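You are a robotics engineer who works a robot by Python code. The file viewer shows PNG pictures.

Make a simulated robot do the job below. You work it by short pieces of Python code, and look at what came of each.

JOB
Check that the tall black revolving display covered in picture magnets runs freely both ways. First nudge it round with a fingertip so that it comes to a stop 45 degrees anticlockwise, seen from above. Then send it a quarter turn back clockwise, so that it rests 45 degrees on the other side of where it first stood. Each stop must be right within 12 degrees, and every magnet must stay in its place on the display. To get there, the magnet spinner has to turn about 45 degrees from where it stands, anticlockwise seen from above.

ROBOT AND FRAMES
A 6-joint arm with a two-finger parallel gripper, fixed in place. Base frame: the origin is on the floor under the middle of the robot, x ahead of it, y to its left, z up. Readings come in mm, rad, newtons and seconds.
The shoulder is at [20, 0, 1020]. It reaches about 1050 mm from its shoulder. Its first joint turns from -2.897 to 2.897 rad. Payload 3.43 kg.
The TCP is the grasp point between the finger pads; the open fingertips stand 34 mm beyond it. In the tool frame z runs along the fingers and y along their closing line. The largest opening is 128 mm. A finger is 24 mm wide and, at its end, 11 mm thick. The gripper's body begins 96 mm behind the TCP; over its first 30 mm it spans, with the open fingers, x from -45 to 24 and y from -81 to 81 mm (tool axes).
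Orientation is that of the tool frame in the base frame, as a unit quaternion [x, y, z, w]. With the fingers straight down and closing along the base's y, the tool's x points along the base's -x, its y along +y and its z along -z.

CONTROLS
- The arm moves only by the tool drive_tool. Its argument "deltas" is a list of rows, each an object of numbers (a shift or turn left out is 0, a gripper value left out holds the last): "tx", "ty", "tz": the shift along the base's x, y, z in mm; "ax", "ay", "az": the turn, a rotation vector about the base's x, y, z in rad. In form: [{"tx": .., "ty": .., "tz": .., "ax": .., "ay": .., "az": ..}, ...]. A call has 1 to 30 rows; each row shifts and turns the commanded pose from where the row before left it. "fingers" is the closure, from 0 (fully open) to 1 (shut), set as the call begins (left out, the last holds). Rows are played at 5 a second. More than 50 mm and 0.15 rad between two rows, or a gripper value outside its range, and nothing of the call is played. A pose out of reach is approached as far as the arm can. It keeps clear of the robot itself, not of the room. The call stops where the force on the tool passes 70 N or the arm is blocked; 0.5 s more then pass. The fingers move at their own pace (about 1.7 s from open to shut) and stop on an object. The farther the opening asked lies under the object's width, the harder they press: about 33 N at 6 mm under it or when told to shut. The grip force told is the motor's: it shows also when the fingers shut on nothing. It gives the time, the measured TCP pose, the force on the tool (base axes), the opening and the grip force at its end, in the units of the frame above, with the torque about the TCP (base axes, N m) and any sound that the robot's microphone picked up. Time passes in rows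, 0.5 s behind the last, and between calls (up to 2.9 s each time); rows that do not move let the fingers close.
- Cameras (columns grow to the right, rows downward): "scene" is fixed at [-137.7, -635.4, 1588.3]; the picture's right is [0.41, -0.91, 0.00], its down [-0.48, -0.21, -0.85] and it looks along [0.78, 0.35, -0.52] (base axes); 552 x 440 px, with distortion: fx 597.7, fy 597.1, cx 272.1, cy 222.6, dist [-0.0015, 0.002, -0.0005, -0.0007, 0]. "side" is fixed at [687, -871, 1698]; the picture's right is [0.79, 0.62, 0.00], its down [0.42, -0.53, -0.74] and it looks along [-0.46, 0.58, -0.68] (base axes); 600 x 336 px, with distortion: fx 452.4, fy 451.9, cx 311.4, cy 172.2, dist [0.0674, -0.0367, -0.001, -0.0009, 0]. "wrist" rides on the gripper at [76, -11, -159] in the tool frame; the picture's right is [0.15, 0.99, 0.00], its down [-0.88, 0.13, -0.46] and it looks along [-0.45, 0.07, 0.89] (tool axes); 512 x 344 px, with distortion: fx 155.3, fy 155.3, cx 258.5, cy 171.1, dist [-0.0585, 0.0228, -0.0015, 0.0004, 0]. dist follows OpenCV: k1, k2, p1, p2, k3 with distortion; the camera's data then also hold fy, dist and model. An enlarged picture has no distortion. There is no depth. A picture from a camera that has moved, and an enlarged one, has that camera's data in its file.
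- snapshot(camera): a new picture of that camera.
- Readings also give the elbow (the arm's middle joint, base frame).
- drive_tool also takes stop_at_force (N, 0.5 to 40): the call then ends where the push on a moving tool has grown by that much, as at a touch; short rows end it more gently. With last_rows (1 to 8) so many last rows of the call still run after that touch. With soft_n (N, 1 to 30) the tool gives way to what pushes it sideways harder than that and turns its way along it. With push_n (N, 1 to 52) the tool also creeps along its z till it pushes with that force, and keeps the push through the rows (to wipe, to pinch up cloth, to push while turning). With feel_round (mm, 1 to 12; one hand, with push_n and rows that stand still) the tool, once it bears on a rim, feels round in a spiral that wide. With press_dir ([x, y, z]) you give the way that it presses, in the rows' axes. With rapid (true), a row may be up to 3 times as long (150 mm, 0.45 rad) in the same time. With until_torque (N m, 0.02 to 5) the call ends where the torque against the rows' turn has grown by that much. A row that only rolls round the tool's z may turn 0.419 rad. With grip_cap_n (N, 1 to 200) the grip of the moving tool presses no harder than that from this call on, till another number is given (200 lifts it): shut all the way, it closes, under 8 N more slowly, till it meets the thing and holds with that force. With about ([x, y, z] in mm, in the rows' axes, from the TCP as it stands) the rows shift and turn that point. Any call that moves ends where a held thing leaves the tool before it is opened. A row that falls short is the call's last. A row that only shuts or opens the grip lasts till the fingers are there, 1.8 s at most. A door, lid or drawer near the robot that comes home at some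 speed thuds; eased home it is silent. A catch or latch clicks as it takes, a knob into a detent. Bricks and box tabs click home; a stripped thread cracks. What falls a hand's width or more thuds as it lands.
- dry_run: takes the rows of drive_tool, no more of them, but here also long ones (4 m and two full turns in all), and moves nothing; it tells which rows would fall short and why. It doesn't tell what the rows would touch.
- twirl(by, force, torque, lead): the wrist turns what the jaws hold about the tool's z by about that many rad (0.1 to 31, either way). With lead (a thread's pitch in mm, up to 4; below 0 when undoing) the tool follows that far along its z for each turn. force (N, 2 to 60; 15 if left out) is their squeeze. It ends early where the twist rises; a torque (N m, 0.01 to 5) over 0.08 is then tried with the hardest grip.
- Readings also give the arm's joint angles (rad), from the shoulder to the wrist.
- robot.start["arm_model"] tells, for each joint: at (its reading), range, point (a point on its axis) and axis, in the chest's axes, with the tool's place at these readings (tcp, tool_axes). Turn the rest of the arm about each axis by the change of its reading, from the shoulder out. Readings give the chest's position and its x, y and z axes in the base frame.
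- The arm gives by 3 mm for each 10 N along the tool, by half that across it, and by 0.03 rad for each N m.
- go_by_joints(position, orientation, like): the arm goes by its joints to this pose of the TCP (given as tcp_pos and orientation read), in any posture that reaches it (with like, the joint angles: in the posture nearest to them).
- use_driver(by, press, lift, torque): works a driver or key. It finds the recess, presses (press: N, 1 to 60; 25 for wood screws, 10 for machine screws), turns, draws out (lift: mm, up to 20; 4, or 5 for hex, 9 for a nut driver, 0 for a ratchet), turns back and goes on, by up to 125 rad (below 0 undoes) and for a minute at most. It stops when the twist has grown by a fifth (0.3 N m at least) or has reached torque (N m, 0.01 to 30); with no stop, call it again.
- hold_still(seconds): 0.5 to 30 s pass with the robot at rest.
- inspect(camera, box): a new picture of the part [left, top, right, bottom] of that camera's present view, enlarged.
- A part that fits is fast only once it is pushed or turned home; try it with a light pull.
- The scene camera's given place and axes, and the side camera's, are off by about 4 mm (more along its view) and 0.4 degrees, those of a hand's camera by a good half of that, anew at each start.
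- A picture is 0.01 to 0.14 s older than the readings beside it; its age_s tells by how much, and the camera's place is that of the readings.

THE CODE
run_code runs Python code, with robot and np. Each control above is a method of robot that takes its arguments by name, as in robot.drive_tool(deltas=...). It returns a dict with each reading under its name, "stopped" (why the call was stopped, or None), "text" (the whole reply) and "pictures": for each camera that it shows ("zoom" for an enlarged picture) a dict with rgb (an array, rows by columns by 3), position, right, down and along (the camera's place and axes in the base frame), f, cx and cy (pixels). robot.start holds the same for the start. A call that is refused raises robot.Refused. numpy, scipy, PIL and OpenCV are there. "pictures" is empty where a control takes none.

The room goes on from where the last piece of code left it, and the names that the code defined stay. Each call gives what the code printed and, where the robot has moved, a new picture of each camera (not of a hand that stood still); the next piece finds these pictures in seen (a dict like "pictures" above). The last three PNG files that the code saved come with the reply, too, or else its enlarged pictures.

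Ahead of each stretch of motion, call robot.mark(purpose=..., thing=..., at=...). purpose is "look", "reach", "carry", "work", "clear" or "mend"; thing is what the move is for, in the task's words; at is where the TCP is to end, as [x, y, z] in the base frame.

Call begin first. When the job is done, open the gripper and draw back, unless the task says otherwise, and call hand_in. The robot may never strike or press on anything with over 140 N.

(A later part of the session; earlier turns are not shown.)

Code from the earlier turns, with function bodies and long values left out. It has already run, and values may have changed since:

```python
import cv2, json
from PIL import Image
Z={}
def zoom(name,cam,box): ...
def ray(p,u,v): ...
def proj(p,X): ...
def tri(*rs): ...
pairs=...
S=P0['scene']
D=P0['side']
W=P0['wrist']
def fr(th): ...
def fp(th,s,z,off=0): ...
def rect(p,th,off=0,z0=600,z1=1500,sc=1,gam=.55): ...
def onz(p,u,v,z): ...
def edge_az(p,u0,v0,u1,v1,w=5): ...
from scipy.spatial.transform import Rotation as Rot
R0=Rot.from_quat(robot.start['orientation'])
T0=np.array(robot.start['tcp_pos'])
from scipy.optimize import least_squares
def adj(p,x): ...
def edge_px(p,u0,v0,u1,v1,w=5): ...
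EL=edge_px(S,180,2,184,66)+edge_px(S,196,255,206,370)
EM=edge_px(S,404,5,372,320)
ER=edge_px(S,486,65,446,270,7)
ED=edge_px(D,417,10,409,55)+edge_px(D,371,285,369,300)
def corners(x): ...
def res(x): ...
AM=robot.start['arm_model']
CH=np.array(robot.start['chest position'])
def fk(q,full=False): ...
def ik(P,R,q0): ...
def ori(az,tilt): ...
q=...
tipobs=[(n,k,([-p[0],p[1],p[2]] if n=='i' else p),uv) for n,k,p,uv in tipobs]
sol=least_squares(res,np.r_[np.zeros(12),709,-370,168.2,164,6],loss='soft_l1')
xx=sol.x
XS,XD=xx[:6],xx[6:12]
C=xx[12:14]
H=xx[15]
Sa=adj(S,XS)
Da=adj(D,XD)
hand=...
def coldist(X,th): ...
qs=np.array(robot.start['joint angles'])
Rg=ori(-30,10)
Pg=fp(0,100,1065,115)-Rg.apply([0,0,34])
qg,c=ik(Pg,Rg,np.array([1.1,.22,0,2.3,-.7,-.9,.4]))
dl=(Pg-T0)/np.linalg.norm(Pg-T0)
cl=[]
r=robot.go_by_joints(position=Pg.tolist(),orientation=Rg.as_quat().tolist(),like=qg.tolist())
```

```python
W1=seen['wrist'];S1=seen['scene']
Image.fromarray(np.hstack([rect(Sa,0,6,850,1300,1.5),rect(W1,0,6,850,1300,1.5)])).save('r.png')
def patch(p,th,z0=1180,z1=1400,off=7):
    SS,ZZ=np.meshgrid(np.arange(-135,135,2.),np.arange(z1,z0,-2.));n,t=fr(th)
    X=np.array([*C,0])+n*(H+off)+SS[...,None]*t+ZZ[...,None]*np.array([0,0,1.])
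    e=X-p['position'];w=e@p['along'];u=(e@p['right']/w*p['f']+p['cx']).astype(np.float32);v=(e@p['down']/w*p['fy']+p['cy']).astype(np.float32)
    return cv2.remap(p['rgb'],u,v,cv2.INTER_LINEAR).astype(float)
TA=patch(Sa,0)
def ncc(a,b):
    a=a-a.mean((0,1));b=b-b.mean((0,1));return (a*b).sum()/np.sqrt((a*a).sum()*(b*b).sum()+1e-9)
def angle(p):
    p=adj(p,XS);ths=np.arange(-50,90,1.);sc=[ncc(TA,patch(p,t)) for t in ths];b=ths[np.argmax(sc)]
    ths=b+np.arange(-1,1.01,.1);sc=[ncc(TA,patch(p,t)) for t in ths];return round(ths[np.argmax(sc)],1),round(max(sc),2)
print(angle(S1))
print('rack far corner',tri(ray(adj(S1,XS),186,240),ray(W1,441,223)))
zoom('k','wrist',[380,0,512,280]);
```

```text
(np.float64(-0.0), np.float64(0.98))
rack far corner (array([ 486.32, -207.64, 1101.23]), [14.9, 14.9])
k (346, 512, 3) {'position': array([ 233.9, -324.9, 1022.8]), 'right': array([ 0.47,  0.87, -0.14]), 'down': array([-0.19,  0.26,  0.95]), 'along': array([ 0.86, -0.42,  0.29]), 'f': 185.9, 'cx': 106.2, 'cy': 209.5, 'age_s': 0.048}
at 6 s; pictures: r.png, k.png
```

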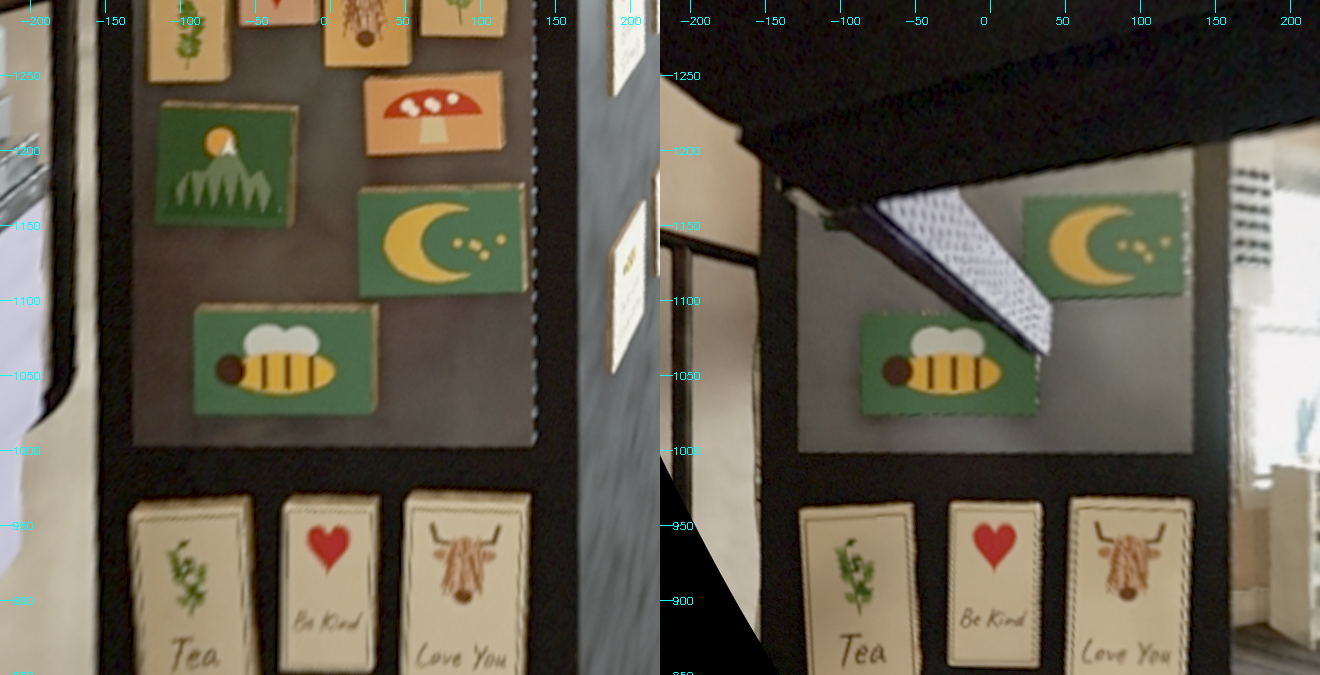

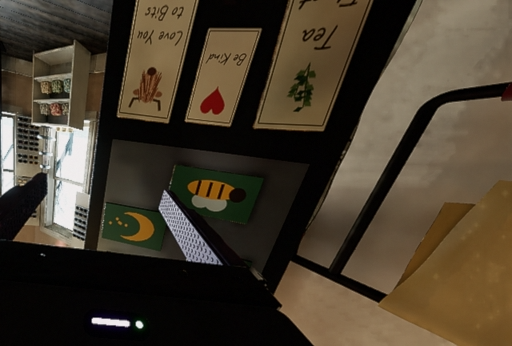

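```python
print('rack T',tri(ray(adj(S1,XS),175,82),ray(W1,441,223)))
tipc=np.array([[x,y,34] for x in(-12,12) for y in(-11,11)])
def pose(th,s,z,off,az,tilt=10):
    R=ori(az,tilt);n,t=fr(th);P=fp(th,s,z,off)-R.apply([0,0,34])
    lead=((P+R.apply(tipc)-fp(th,s,z,off))@n).min()
    return P-n*lead,R
cur=(Pg.copy(),Rg)
def rows(ps,c=None):
    P,R=c or cur;out=[]
    for p,r in ps:
        d=p-P;w=(r*R.inv()).as_rotvec();out.append(dict(zip(['tx','ty','tz','ax','ay','az'],map(float,np.r_[d,w]))));P,R=p,r
    return out
def play(ps,**k):
    global cur
    r=robot.drive_tool(deltas=rows(ps),**k);cur=ps[-1];print(r['text']);return r
az1=lambda th:-12+.6*th
ps=[]
for i,o in enumerate([104,94,80,65,51,39,29,21,15,11]):
    a=(i+1)/10;a=a*a*(3-2*a);ps.append(pose(0,100+8*a,1065-25*a,o,-30+18*a))
for o in(8,5,2):ps.append(pose(0,108,1040,o,-12))
for th in np.cumsum([1.3]*17):ps.append(pose(th,108,1040,2,az1(th)))
thc=th;print(thc,robot.dry_run(deltas=rows(ps))['text'])
robot.mark(purpose='work',thing='magnet spinner',at=ps[-1][0].tolist())
r=play(ps,fingers=1)
print(angle(r['pictures']['scene']))
for i in range(3):
    s_=robot.snapshot(camera='scene');print(s_.get('t'),angle(s_['pictures']['scene']))
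```

```text
rack T (array([ 819.95,  -12.23, 1214.4 ]), [1.4, 1.4])
22.100000000000005 every row is in reach
t: 12.6
tcp_pos: [528.5, -513.6, 1046.1]
orientation: [-0.005, 0.767, 0.006, 0.641]
wrist_force: [-3.3, -1.3, 0.3]
torque: [0.02, 0.0, 0.03]
grip_width: 0.2
gripper_force: 25.6
joint angles: [1.101, 0.586, 0.0, 1.712, -1.401, -1.117, 0.846]
elbow: [134.3, -228.1, 1328.3]
joints allow a turn about the tool's z of: [2.094, -3.84]
chest position: [0.6, -0.5, 1018.1]
chest axes: [[1.0, 0.0, -0.0001], [0.0, 1.0, 0.0001], [0.0001, -0.0001, 1.0]]
Traceback (most recent call last):
  File "code10", line 26, in <module>
    print(angle(r['pictures']['scene']))
                ~~~~~~~~~~~~~^^^^^^^^^
KeyError: 'scene'
at 13 s; pictures: scene, wrist, side
```

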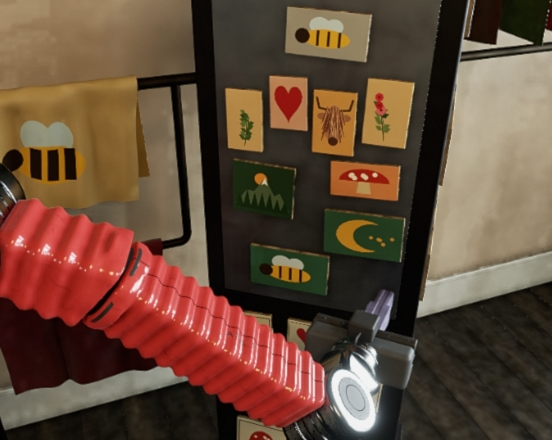

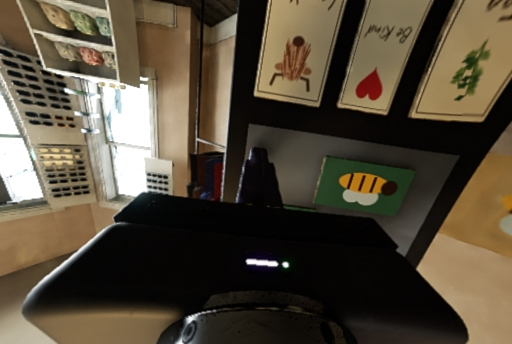

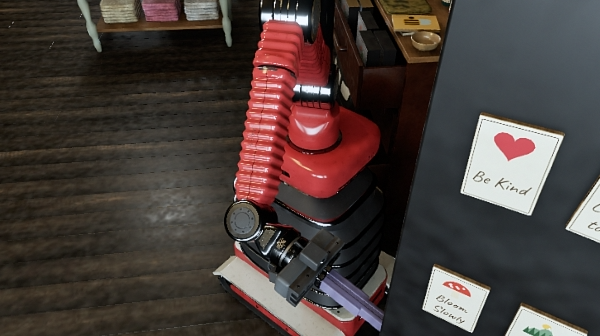

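```python
print(angle(seen['scene']))
s_=robot.snapshot(camera='scene');print(s_['text'],angle(s_['pictures']['scene']))
th=angle(seen['scene'])[0]
Image.fromarray(np.hstack([rect(Sa,0,6,850,1450),rect(adj(seen['scene'],XS),th,6,850,1450),rect(seen['wrist'],th,6,850,1450)])).save('r.png')
```

```text
(np.float64(19.3), np.float64(0.97))
taken (np.float64(19.3), np.float64(0.97))
at 13 s; pictures: r.png
```

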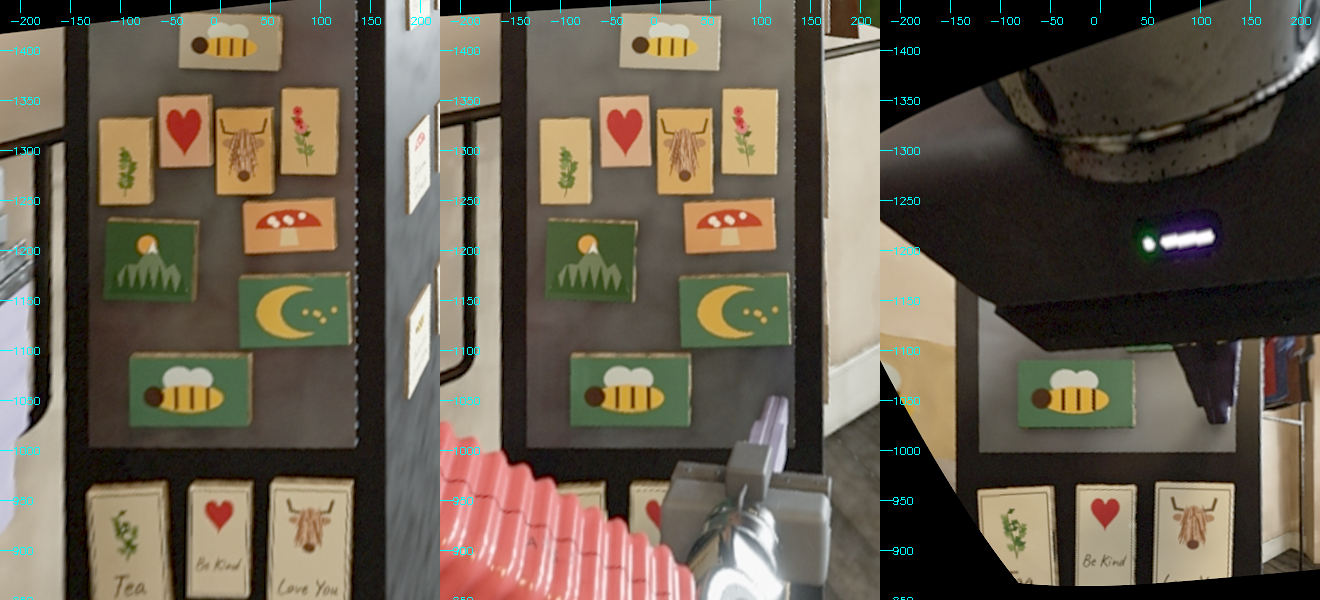

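```python
def local(P,R,th):
    n,t=fr(th);tip=P+R.apply([0,0,34]);o=fp(th,0,0,0)
    return (tip-o)@t,tip[2],((P+R.apply(tipc)-o)@n).min()
s1,z1,o1=local(*cur,19.3);print(s1,z1,o1)
w=np.array([.5,.85]+[1]*11+[.8,.55,.3]);a=np.cumsum(w)/w.sum()
ps=[pose(19.3+25.7*x,s1,1040,o1,az1(thc)+(16-az1(thc))*x) for x in a]
print(robot.dry_run(deltas=rows(ps))['text'])
robot.mark(purpose='work',thing='magnet spinner',at=ps[-1][0].tolist())
r=play(ps)
print(angle(robot.snapshot(camera='scene')['pictures']['scene']))
```

```text
116.10351657162502 1040.0 -2.9579254646732647
every row is in reach
t: 16.1
tcp_pos: [601.7, -573.0, 1046.4]
orientation: [-0.106, 0.759, 0.09, 0.636]
wrist_force: [-2.5, -4.0, 1.5]
torque: [0.03, -0.04, -0.1]
grip_width: 0.2
gripper_force: 25.9
joint angles: [1.079, 0.941, 0.0, 1.061, -1.644, -1.304, 1.169]
elbow: [186.1, -302.8, 1224.5]
joints allow a turn about the tool's z of: [1.745, -4.189]
chest position: [0.6, -0.5, 1018.1]
chest axes: [[1.0, 0.0, -0.0002], [0.0, 1.0, 0.0001], [0.0002, -0.0001, 1.0]]
(np.float64(44.5), np.float64(0.91))
at 16 s; pictures: scene, wrist, side
```

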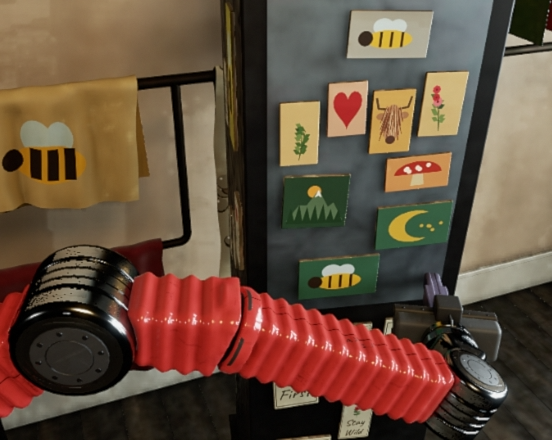

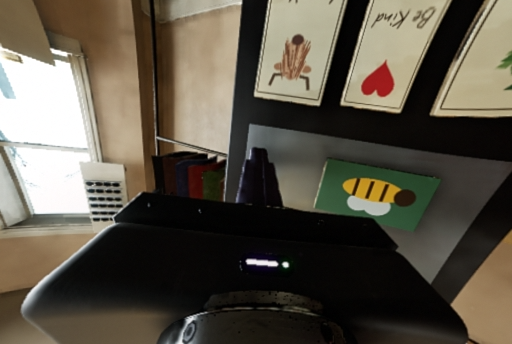

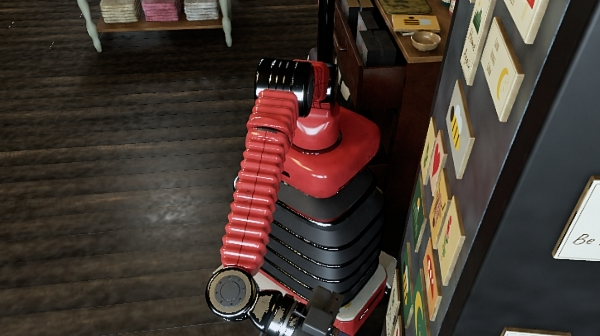

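```python
TH=44.5
from scipy.interpolate import PchipInterpolator as PC
kt=[0,2,4,7,10,13,16,18]
fs=PC(kt,[s1,s1-3,95,30,-45,-102,-123,-124]);fo=PC(kt,[o1,20,42,55,55,46,30,20])
ps=[pose(TH,float(fs(i)),1040+8*i/18,float(fo(i)),16) for i in range(1,19)]
az2=lambda th:-10+26*th/44.5
chk=[pose(t,-124,1048,o1,az2(t)) for t in np.linspace(TH,-46,11)]
print(robot.dry_run(deltas=rows(ps+chk))['text'])
body=hand[[i for i in range(len(hand)) if hand[i,2]<-90]]
print([coldist(p+R.apply(body),t).min().round() for (p,R),t in zip(chk,np.linspace(TH,-46,11))])
p,R=chk[-1];print('to rack line',((808-(p+R.apply(body))[:,:2].sum(1))/1.414).min())
robot.mark(purpose='reach',thing='magnet spinner',at=ps[-1][0].tolist())
r=play(ps)
sc=robot.snapshot(camera='scene')['pictures']['scene'];wr=robot.snapshot(camera='wrist')['pictures']['wrist']
th=angle(sc)[0];print(th)
Image.fromarray(np.hstack([rect(Sa,0,3,850,1450),rect(adj(sc,XS),th,3,850,1450),rect(wr,th,0,850,1450)])).save('r.png')
```

```text
every row is in reach
[np.float64(112.0), np.float64(114.0), np.float64(115.0), np.float64(117.0), np.float64(119.0), np.float64(116.0), np.float64(109.0), np.float64(102.0), np.float64(94.0), np.float64(86.0), np.float64(78.0)]
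to rack line 90.35819555040437
t: 20.1
tcp_pos: [452.7, -381.0, 1053.1]
orientation: [-0.107, 0.759, 0.09, 0.636]
wrist_force: [0.2, -0.3, 0.1]
torque: [0.01, -0.01, 0.03]
grip_width: 0.2
gripper_force: 25.7
joint angles: [1.162, 0.4, 0.0, 2.012, -1.593, -1.353, 0.744]
elbow: [95.6, -175.8, 1370.7]
joints allow a turn about the tool's z of: [2.269, -3.665]
chest position: [0.6, -0.5, 1018.1]
chest axes: [[1.0, 0.0, -0.0002], [0.0, 1.0, 0.0], [0.0002, 0.0, 1.0]]
44.6
at 20 s; pictures: scene, wrist, side, r.png
```

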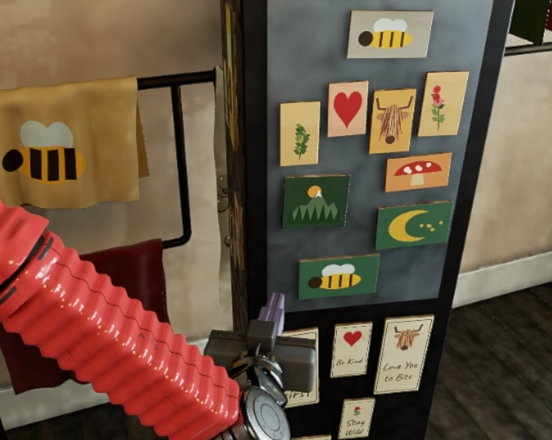

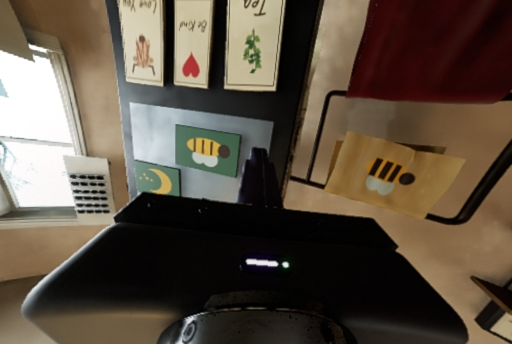

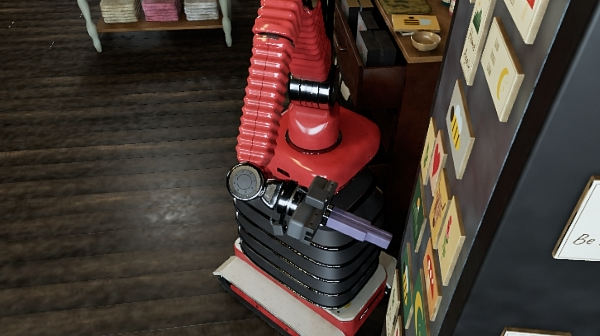

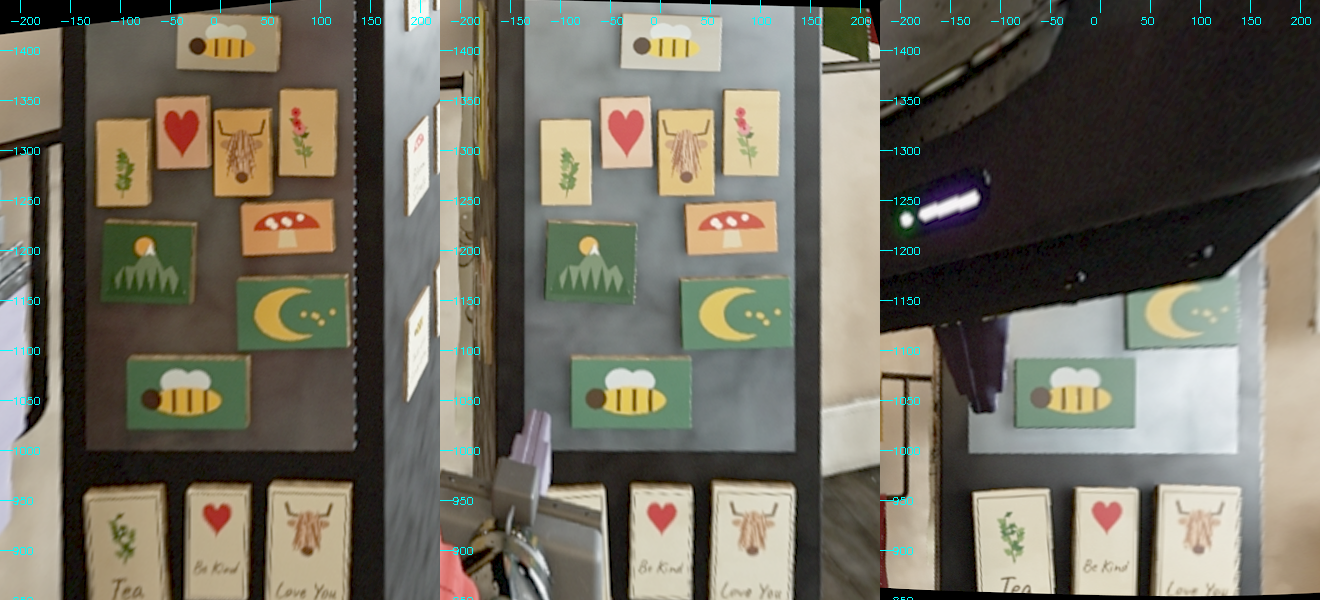

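```python
ps=[pose(TH,-124,1048,o,16) for o in(13,7,2,-2)]
for t in TH-np.cumsum([1.6,1.8]+[2.0]*24):ps.append(pose(t,-124,1048,-2,az2(t)))
thc=t;print(thc)
robot.mark(purpose='work',thing='magnet spinner',at=pose(-45,-124,1048,-2,az2(-45))[0].tolist())
r=play(ps)
sc=robot.snapshot(camera='scene')['pictures']['scene'];wr=robot.snapshot(camera='wrist')['pictures']['wrist']
th=angle(sc)[0];print(angle(sc),local(*cur,th))
Image.fromarray(np.hstack([rect(Sa,0,3,850,1450),rect(adj(sc,XS),th,3,850,1450),rect(wr,th,0,850,1450)])).save('r.png')
```

```text
-6.899999999999999
t: 26.5
tcp_pos: [559.9, -196.7, 1052.7]
orientation: [0.094, 0.76, -0.079, 0.638]
wrist_force: [-3.0, 2.5, 0.5]
torque: [-0.02, -0.04, 0.0]
grip_width: 0.2
gripper_force: 25.6
joint angles: [0.428, 0.094, 0.0, 2.47, -0.248, -0.831, 0.136]
elbow: [87.6, -31.9, 1413.0]
joints allow a turn about the tool's z of: [2.793, -3.142]
chest position: [0.5, -0.4, 1018.1]
chest axes: [[1.0, 0.0, -0.0001], [0.0, 1.0, -0.0001], [0.0001, 0.0001, 1.0]]
(np.float64(-5.9), np.float64(0.98)) (np.float64(-126.83795052805314), np.float64(1048.0), np.float64(-4.000152979479692))
at 27 s; pictures: scene, wrist, side, r.png
```

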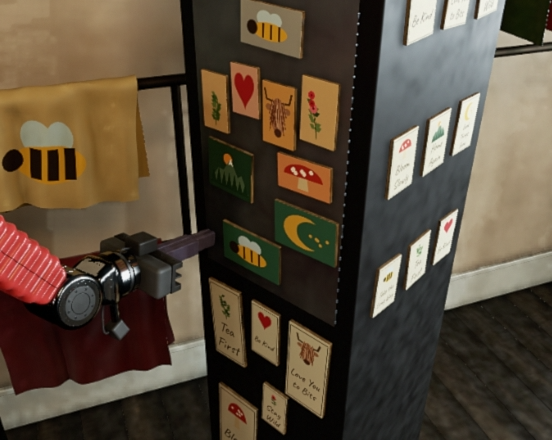

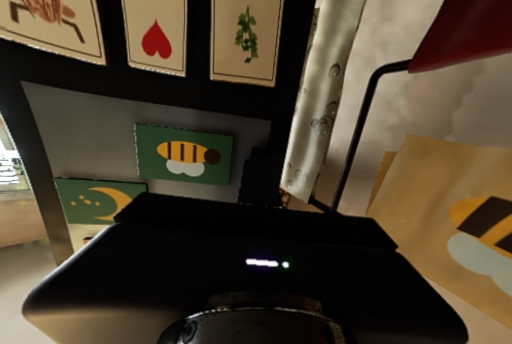

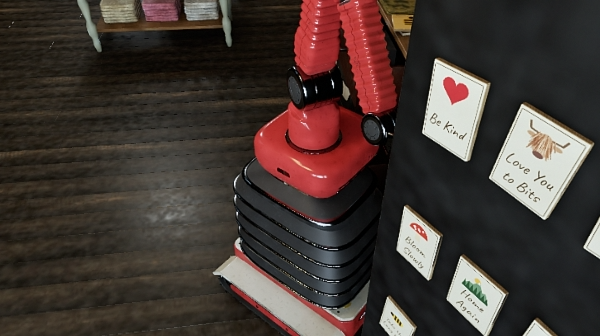

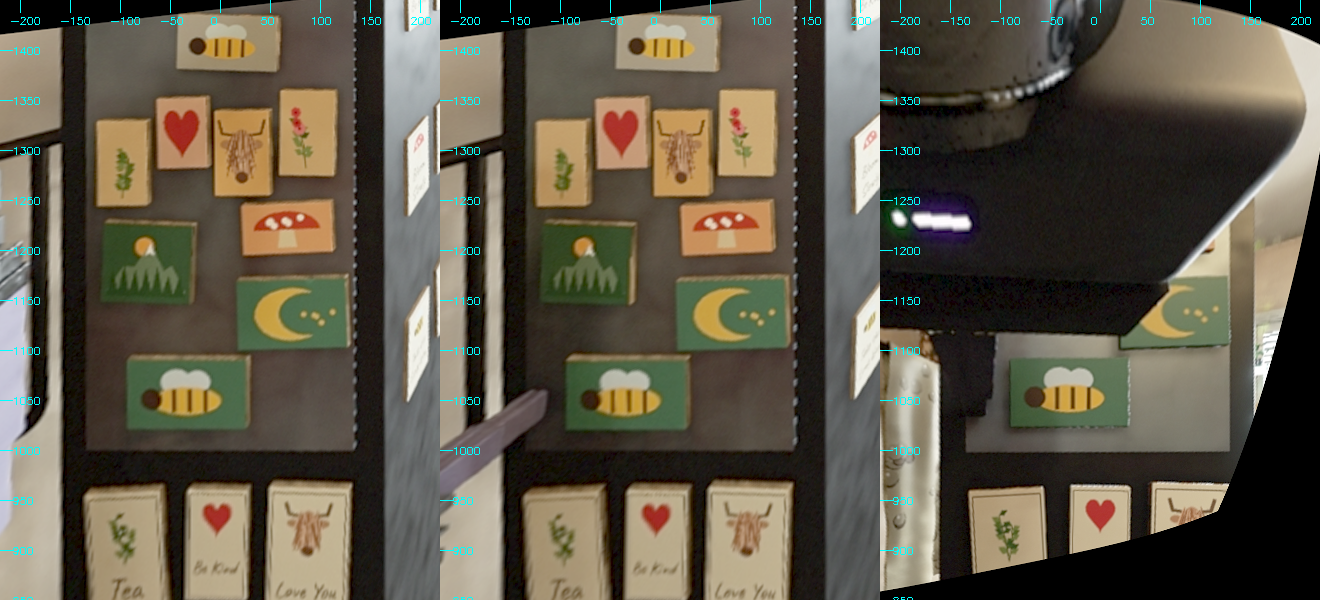

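```python
w=np.array([.6]+[1]*17+[.8,.55,.3]);a=np.cumsum(w)/w.sum()
ps=[pose(t,-124,1048,-2,az2(t)) for t in thc+(-46-thc)*a]
r=play(ps)
TB=patch(Da,90,1200,1500,7)[:,:80]
TB2=patch(Sa,90,990,1320,7)
def angleB(sc,sd):
    ths=np.arange(-70,10,.2)
    a=[ncc(TB,patch(adj(sd,XD),90+t,1200,1500,7)[:,:80]) for t in ths]
    b=[ncc(TB2,patch(adj(sc,XS),90+t,990,1320,7)) for t in ths]
    return ths[np.argmax(a)].round(1),max(a).round(2),ths[np.argmax(b)].round(1),max(b).round(2)
snap=lambda c:robot.snapshot(camera=c)['pictures'][c]
sc,sd,wr=snap('scene'),snap('side'),snap('wrist');ab=angleB(sc,sd);print(ab);th=ab[0]
Image.fromarray(np.hstack([rect(Sa,90,7,850,1450),rect(adj(sc,XS),90+th,7,850,1450),rect(wr,th,0,850,1450)])).save('r.png')
```

```text
t: 31.0
tcp_pos: [699.7, -144.0, 1052.6]
orientation: [0.242, 0.727, -0.203, 0.609]
wrist_force: [-0.6, 5.0, 0.8]
torque: [-0.07, -0.02, 0.13]
grip_width: 0.2
gripper_force: 25.5
joint angles: [-0.009, 0.384, 0.0, 2.039, 0.902, -0.867, -0.553]
elbow: [203.7, 0.6, 1372.6]
joints allow a turn about the tool's z of: [3.491, -2.443]
chest position: [0.8, -0.3, 1018.1]
chest axes: [[1.0, 0.0, -0.0004], [0.0, 1.0, -0.0001], [0.0004, 0.0001, 1.0]]
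(np.float64(-46.4), np.float64(0.83), np.float64(-45.2), np.float64(0.95))
at 31 s; pictures: scene, wrist, side, r.png
```

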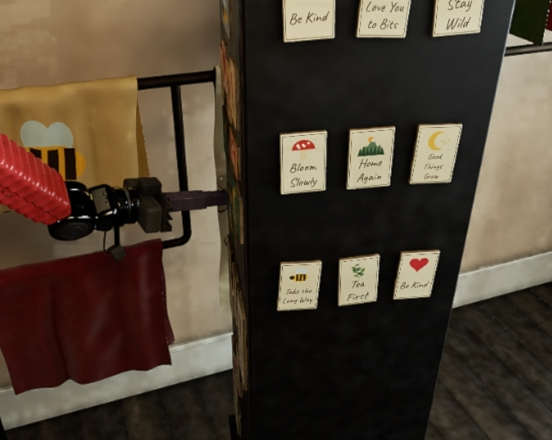

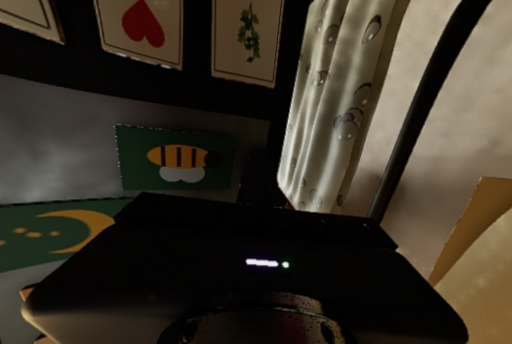

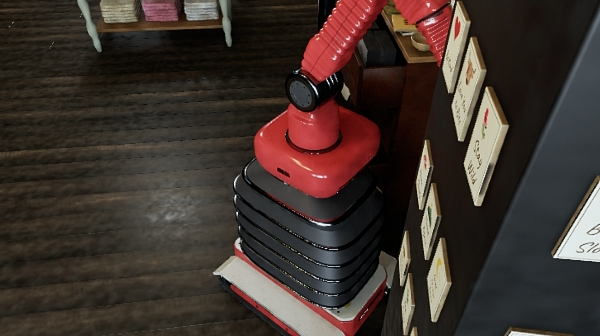

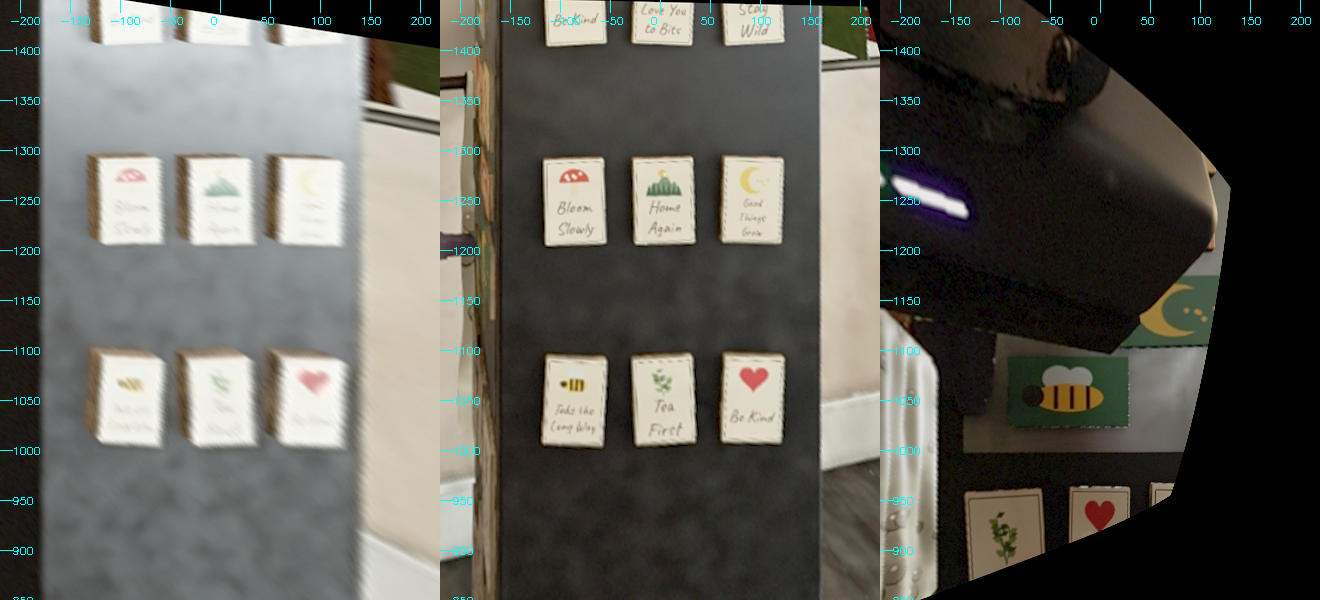

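```python
d=np.array([np.cos(np.radians(140)),np.sin(np.radians(140)),.15])*150
w=np.array([.5,.9,1,1,1,1,1,1,.7,.35]);a=np.cumsum(w)/w.sum()
ps=[(cur[0]+d*x,cur[1]) for x in a]
t_=robot.dry_run(deltas=rows(ps))['text'];print(t_);assert 'every row' in t_
robot.mark(purpose='clear',thing='magnet spinner',at=ps[-1][0].tolist())
r=play(ps,fingers=0)
sc,sd,wr=snap('scene'),snap('side'),snap('wrist');ab=angleB(sc,sd);print(ab);th=ab[2]
Image.fromarray(np.hstack([rect(Sa,0,3,650,1300),rect(W1,0,3,650,1300),rect(wr,th,3,650,1300)])).save('r.png')
```

```text
every row is in reach
t: 33.5
tcp_pos: [584.0, -50.6, 1076.5]
orientation: [0.244, 0.726, -0.205, 0.609]
wrist_force: [0.8, -0.5, 0.5]
torque: [0.01, -0.02, 0.03]
grip_width: 128.1
gripper_force: 0.1
joint angles: [-0.258, 0.14, 0.0, 2.323, 1.129, -1.026, -0.614]
elbow: [111.9, 24.2, 1408.7]
joints allow a turn about the tool's z of: [3.491, -2.269]
chest position: [0.7, -0.4, 1018.1]
chest axes: [[1.0, 0.0, -0.0003], [0.0, 1.0, 0.0], [0.0003, 0.0, 1.0]]
(np.float64(-46.4), np.float64(0.83), np.float64(-45.4), np.float64(0.95))
at 33 s; pictures: scene, wrist, side, r.png
```

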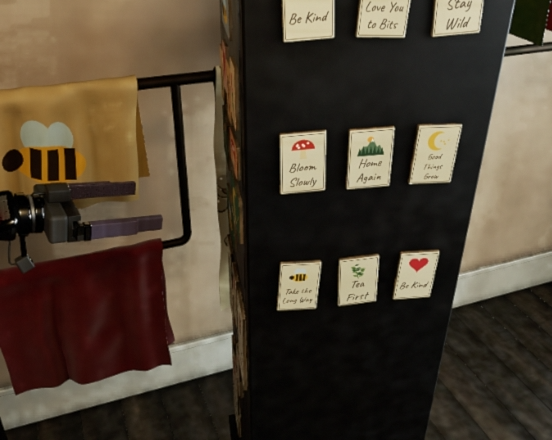

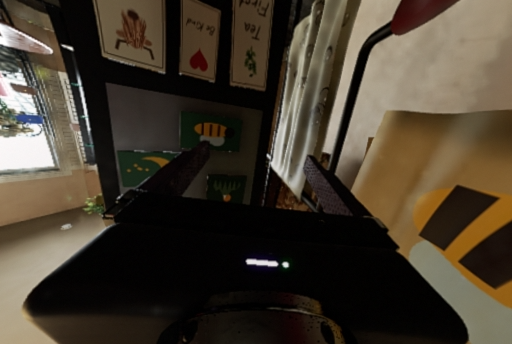

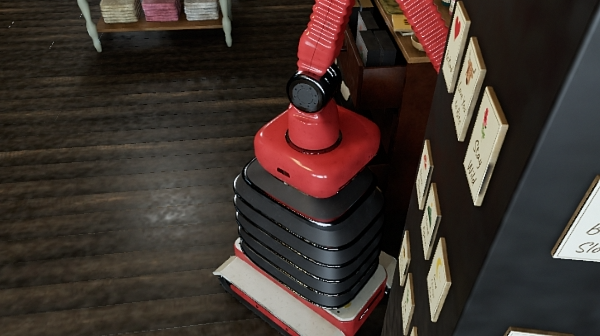

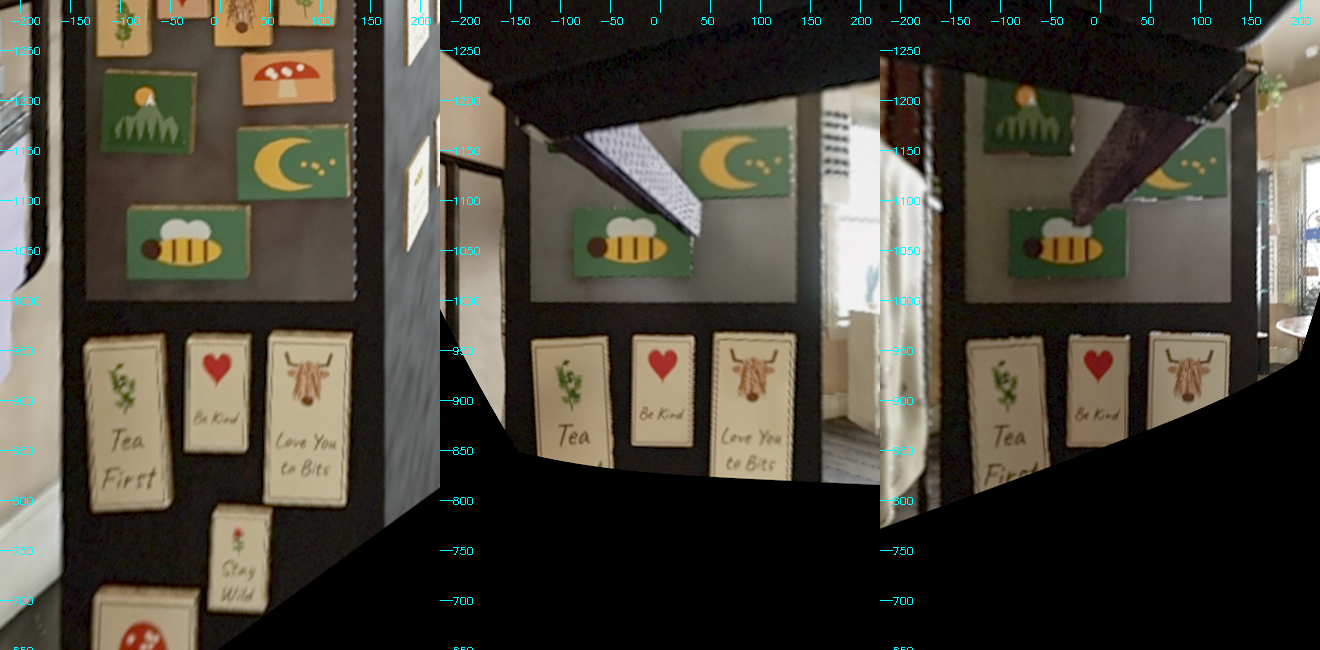

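Request:
hand_in()

```text
Handed in.
```

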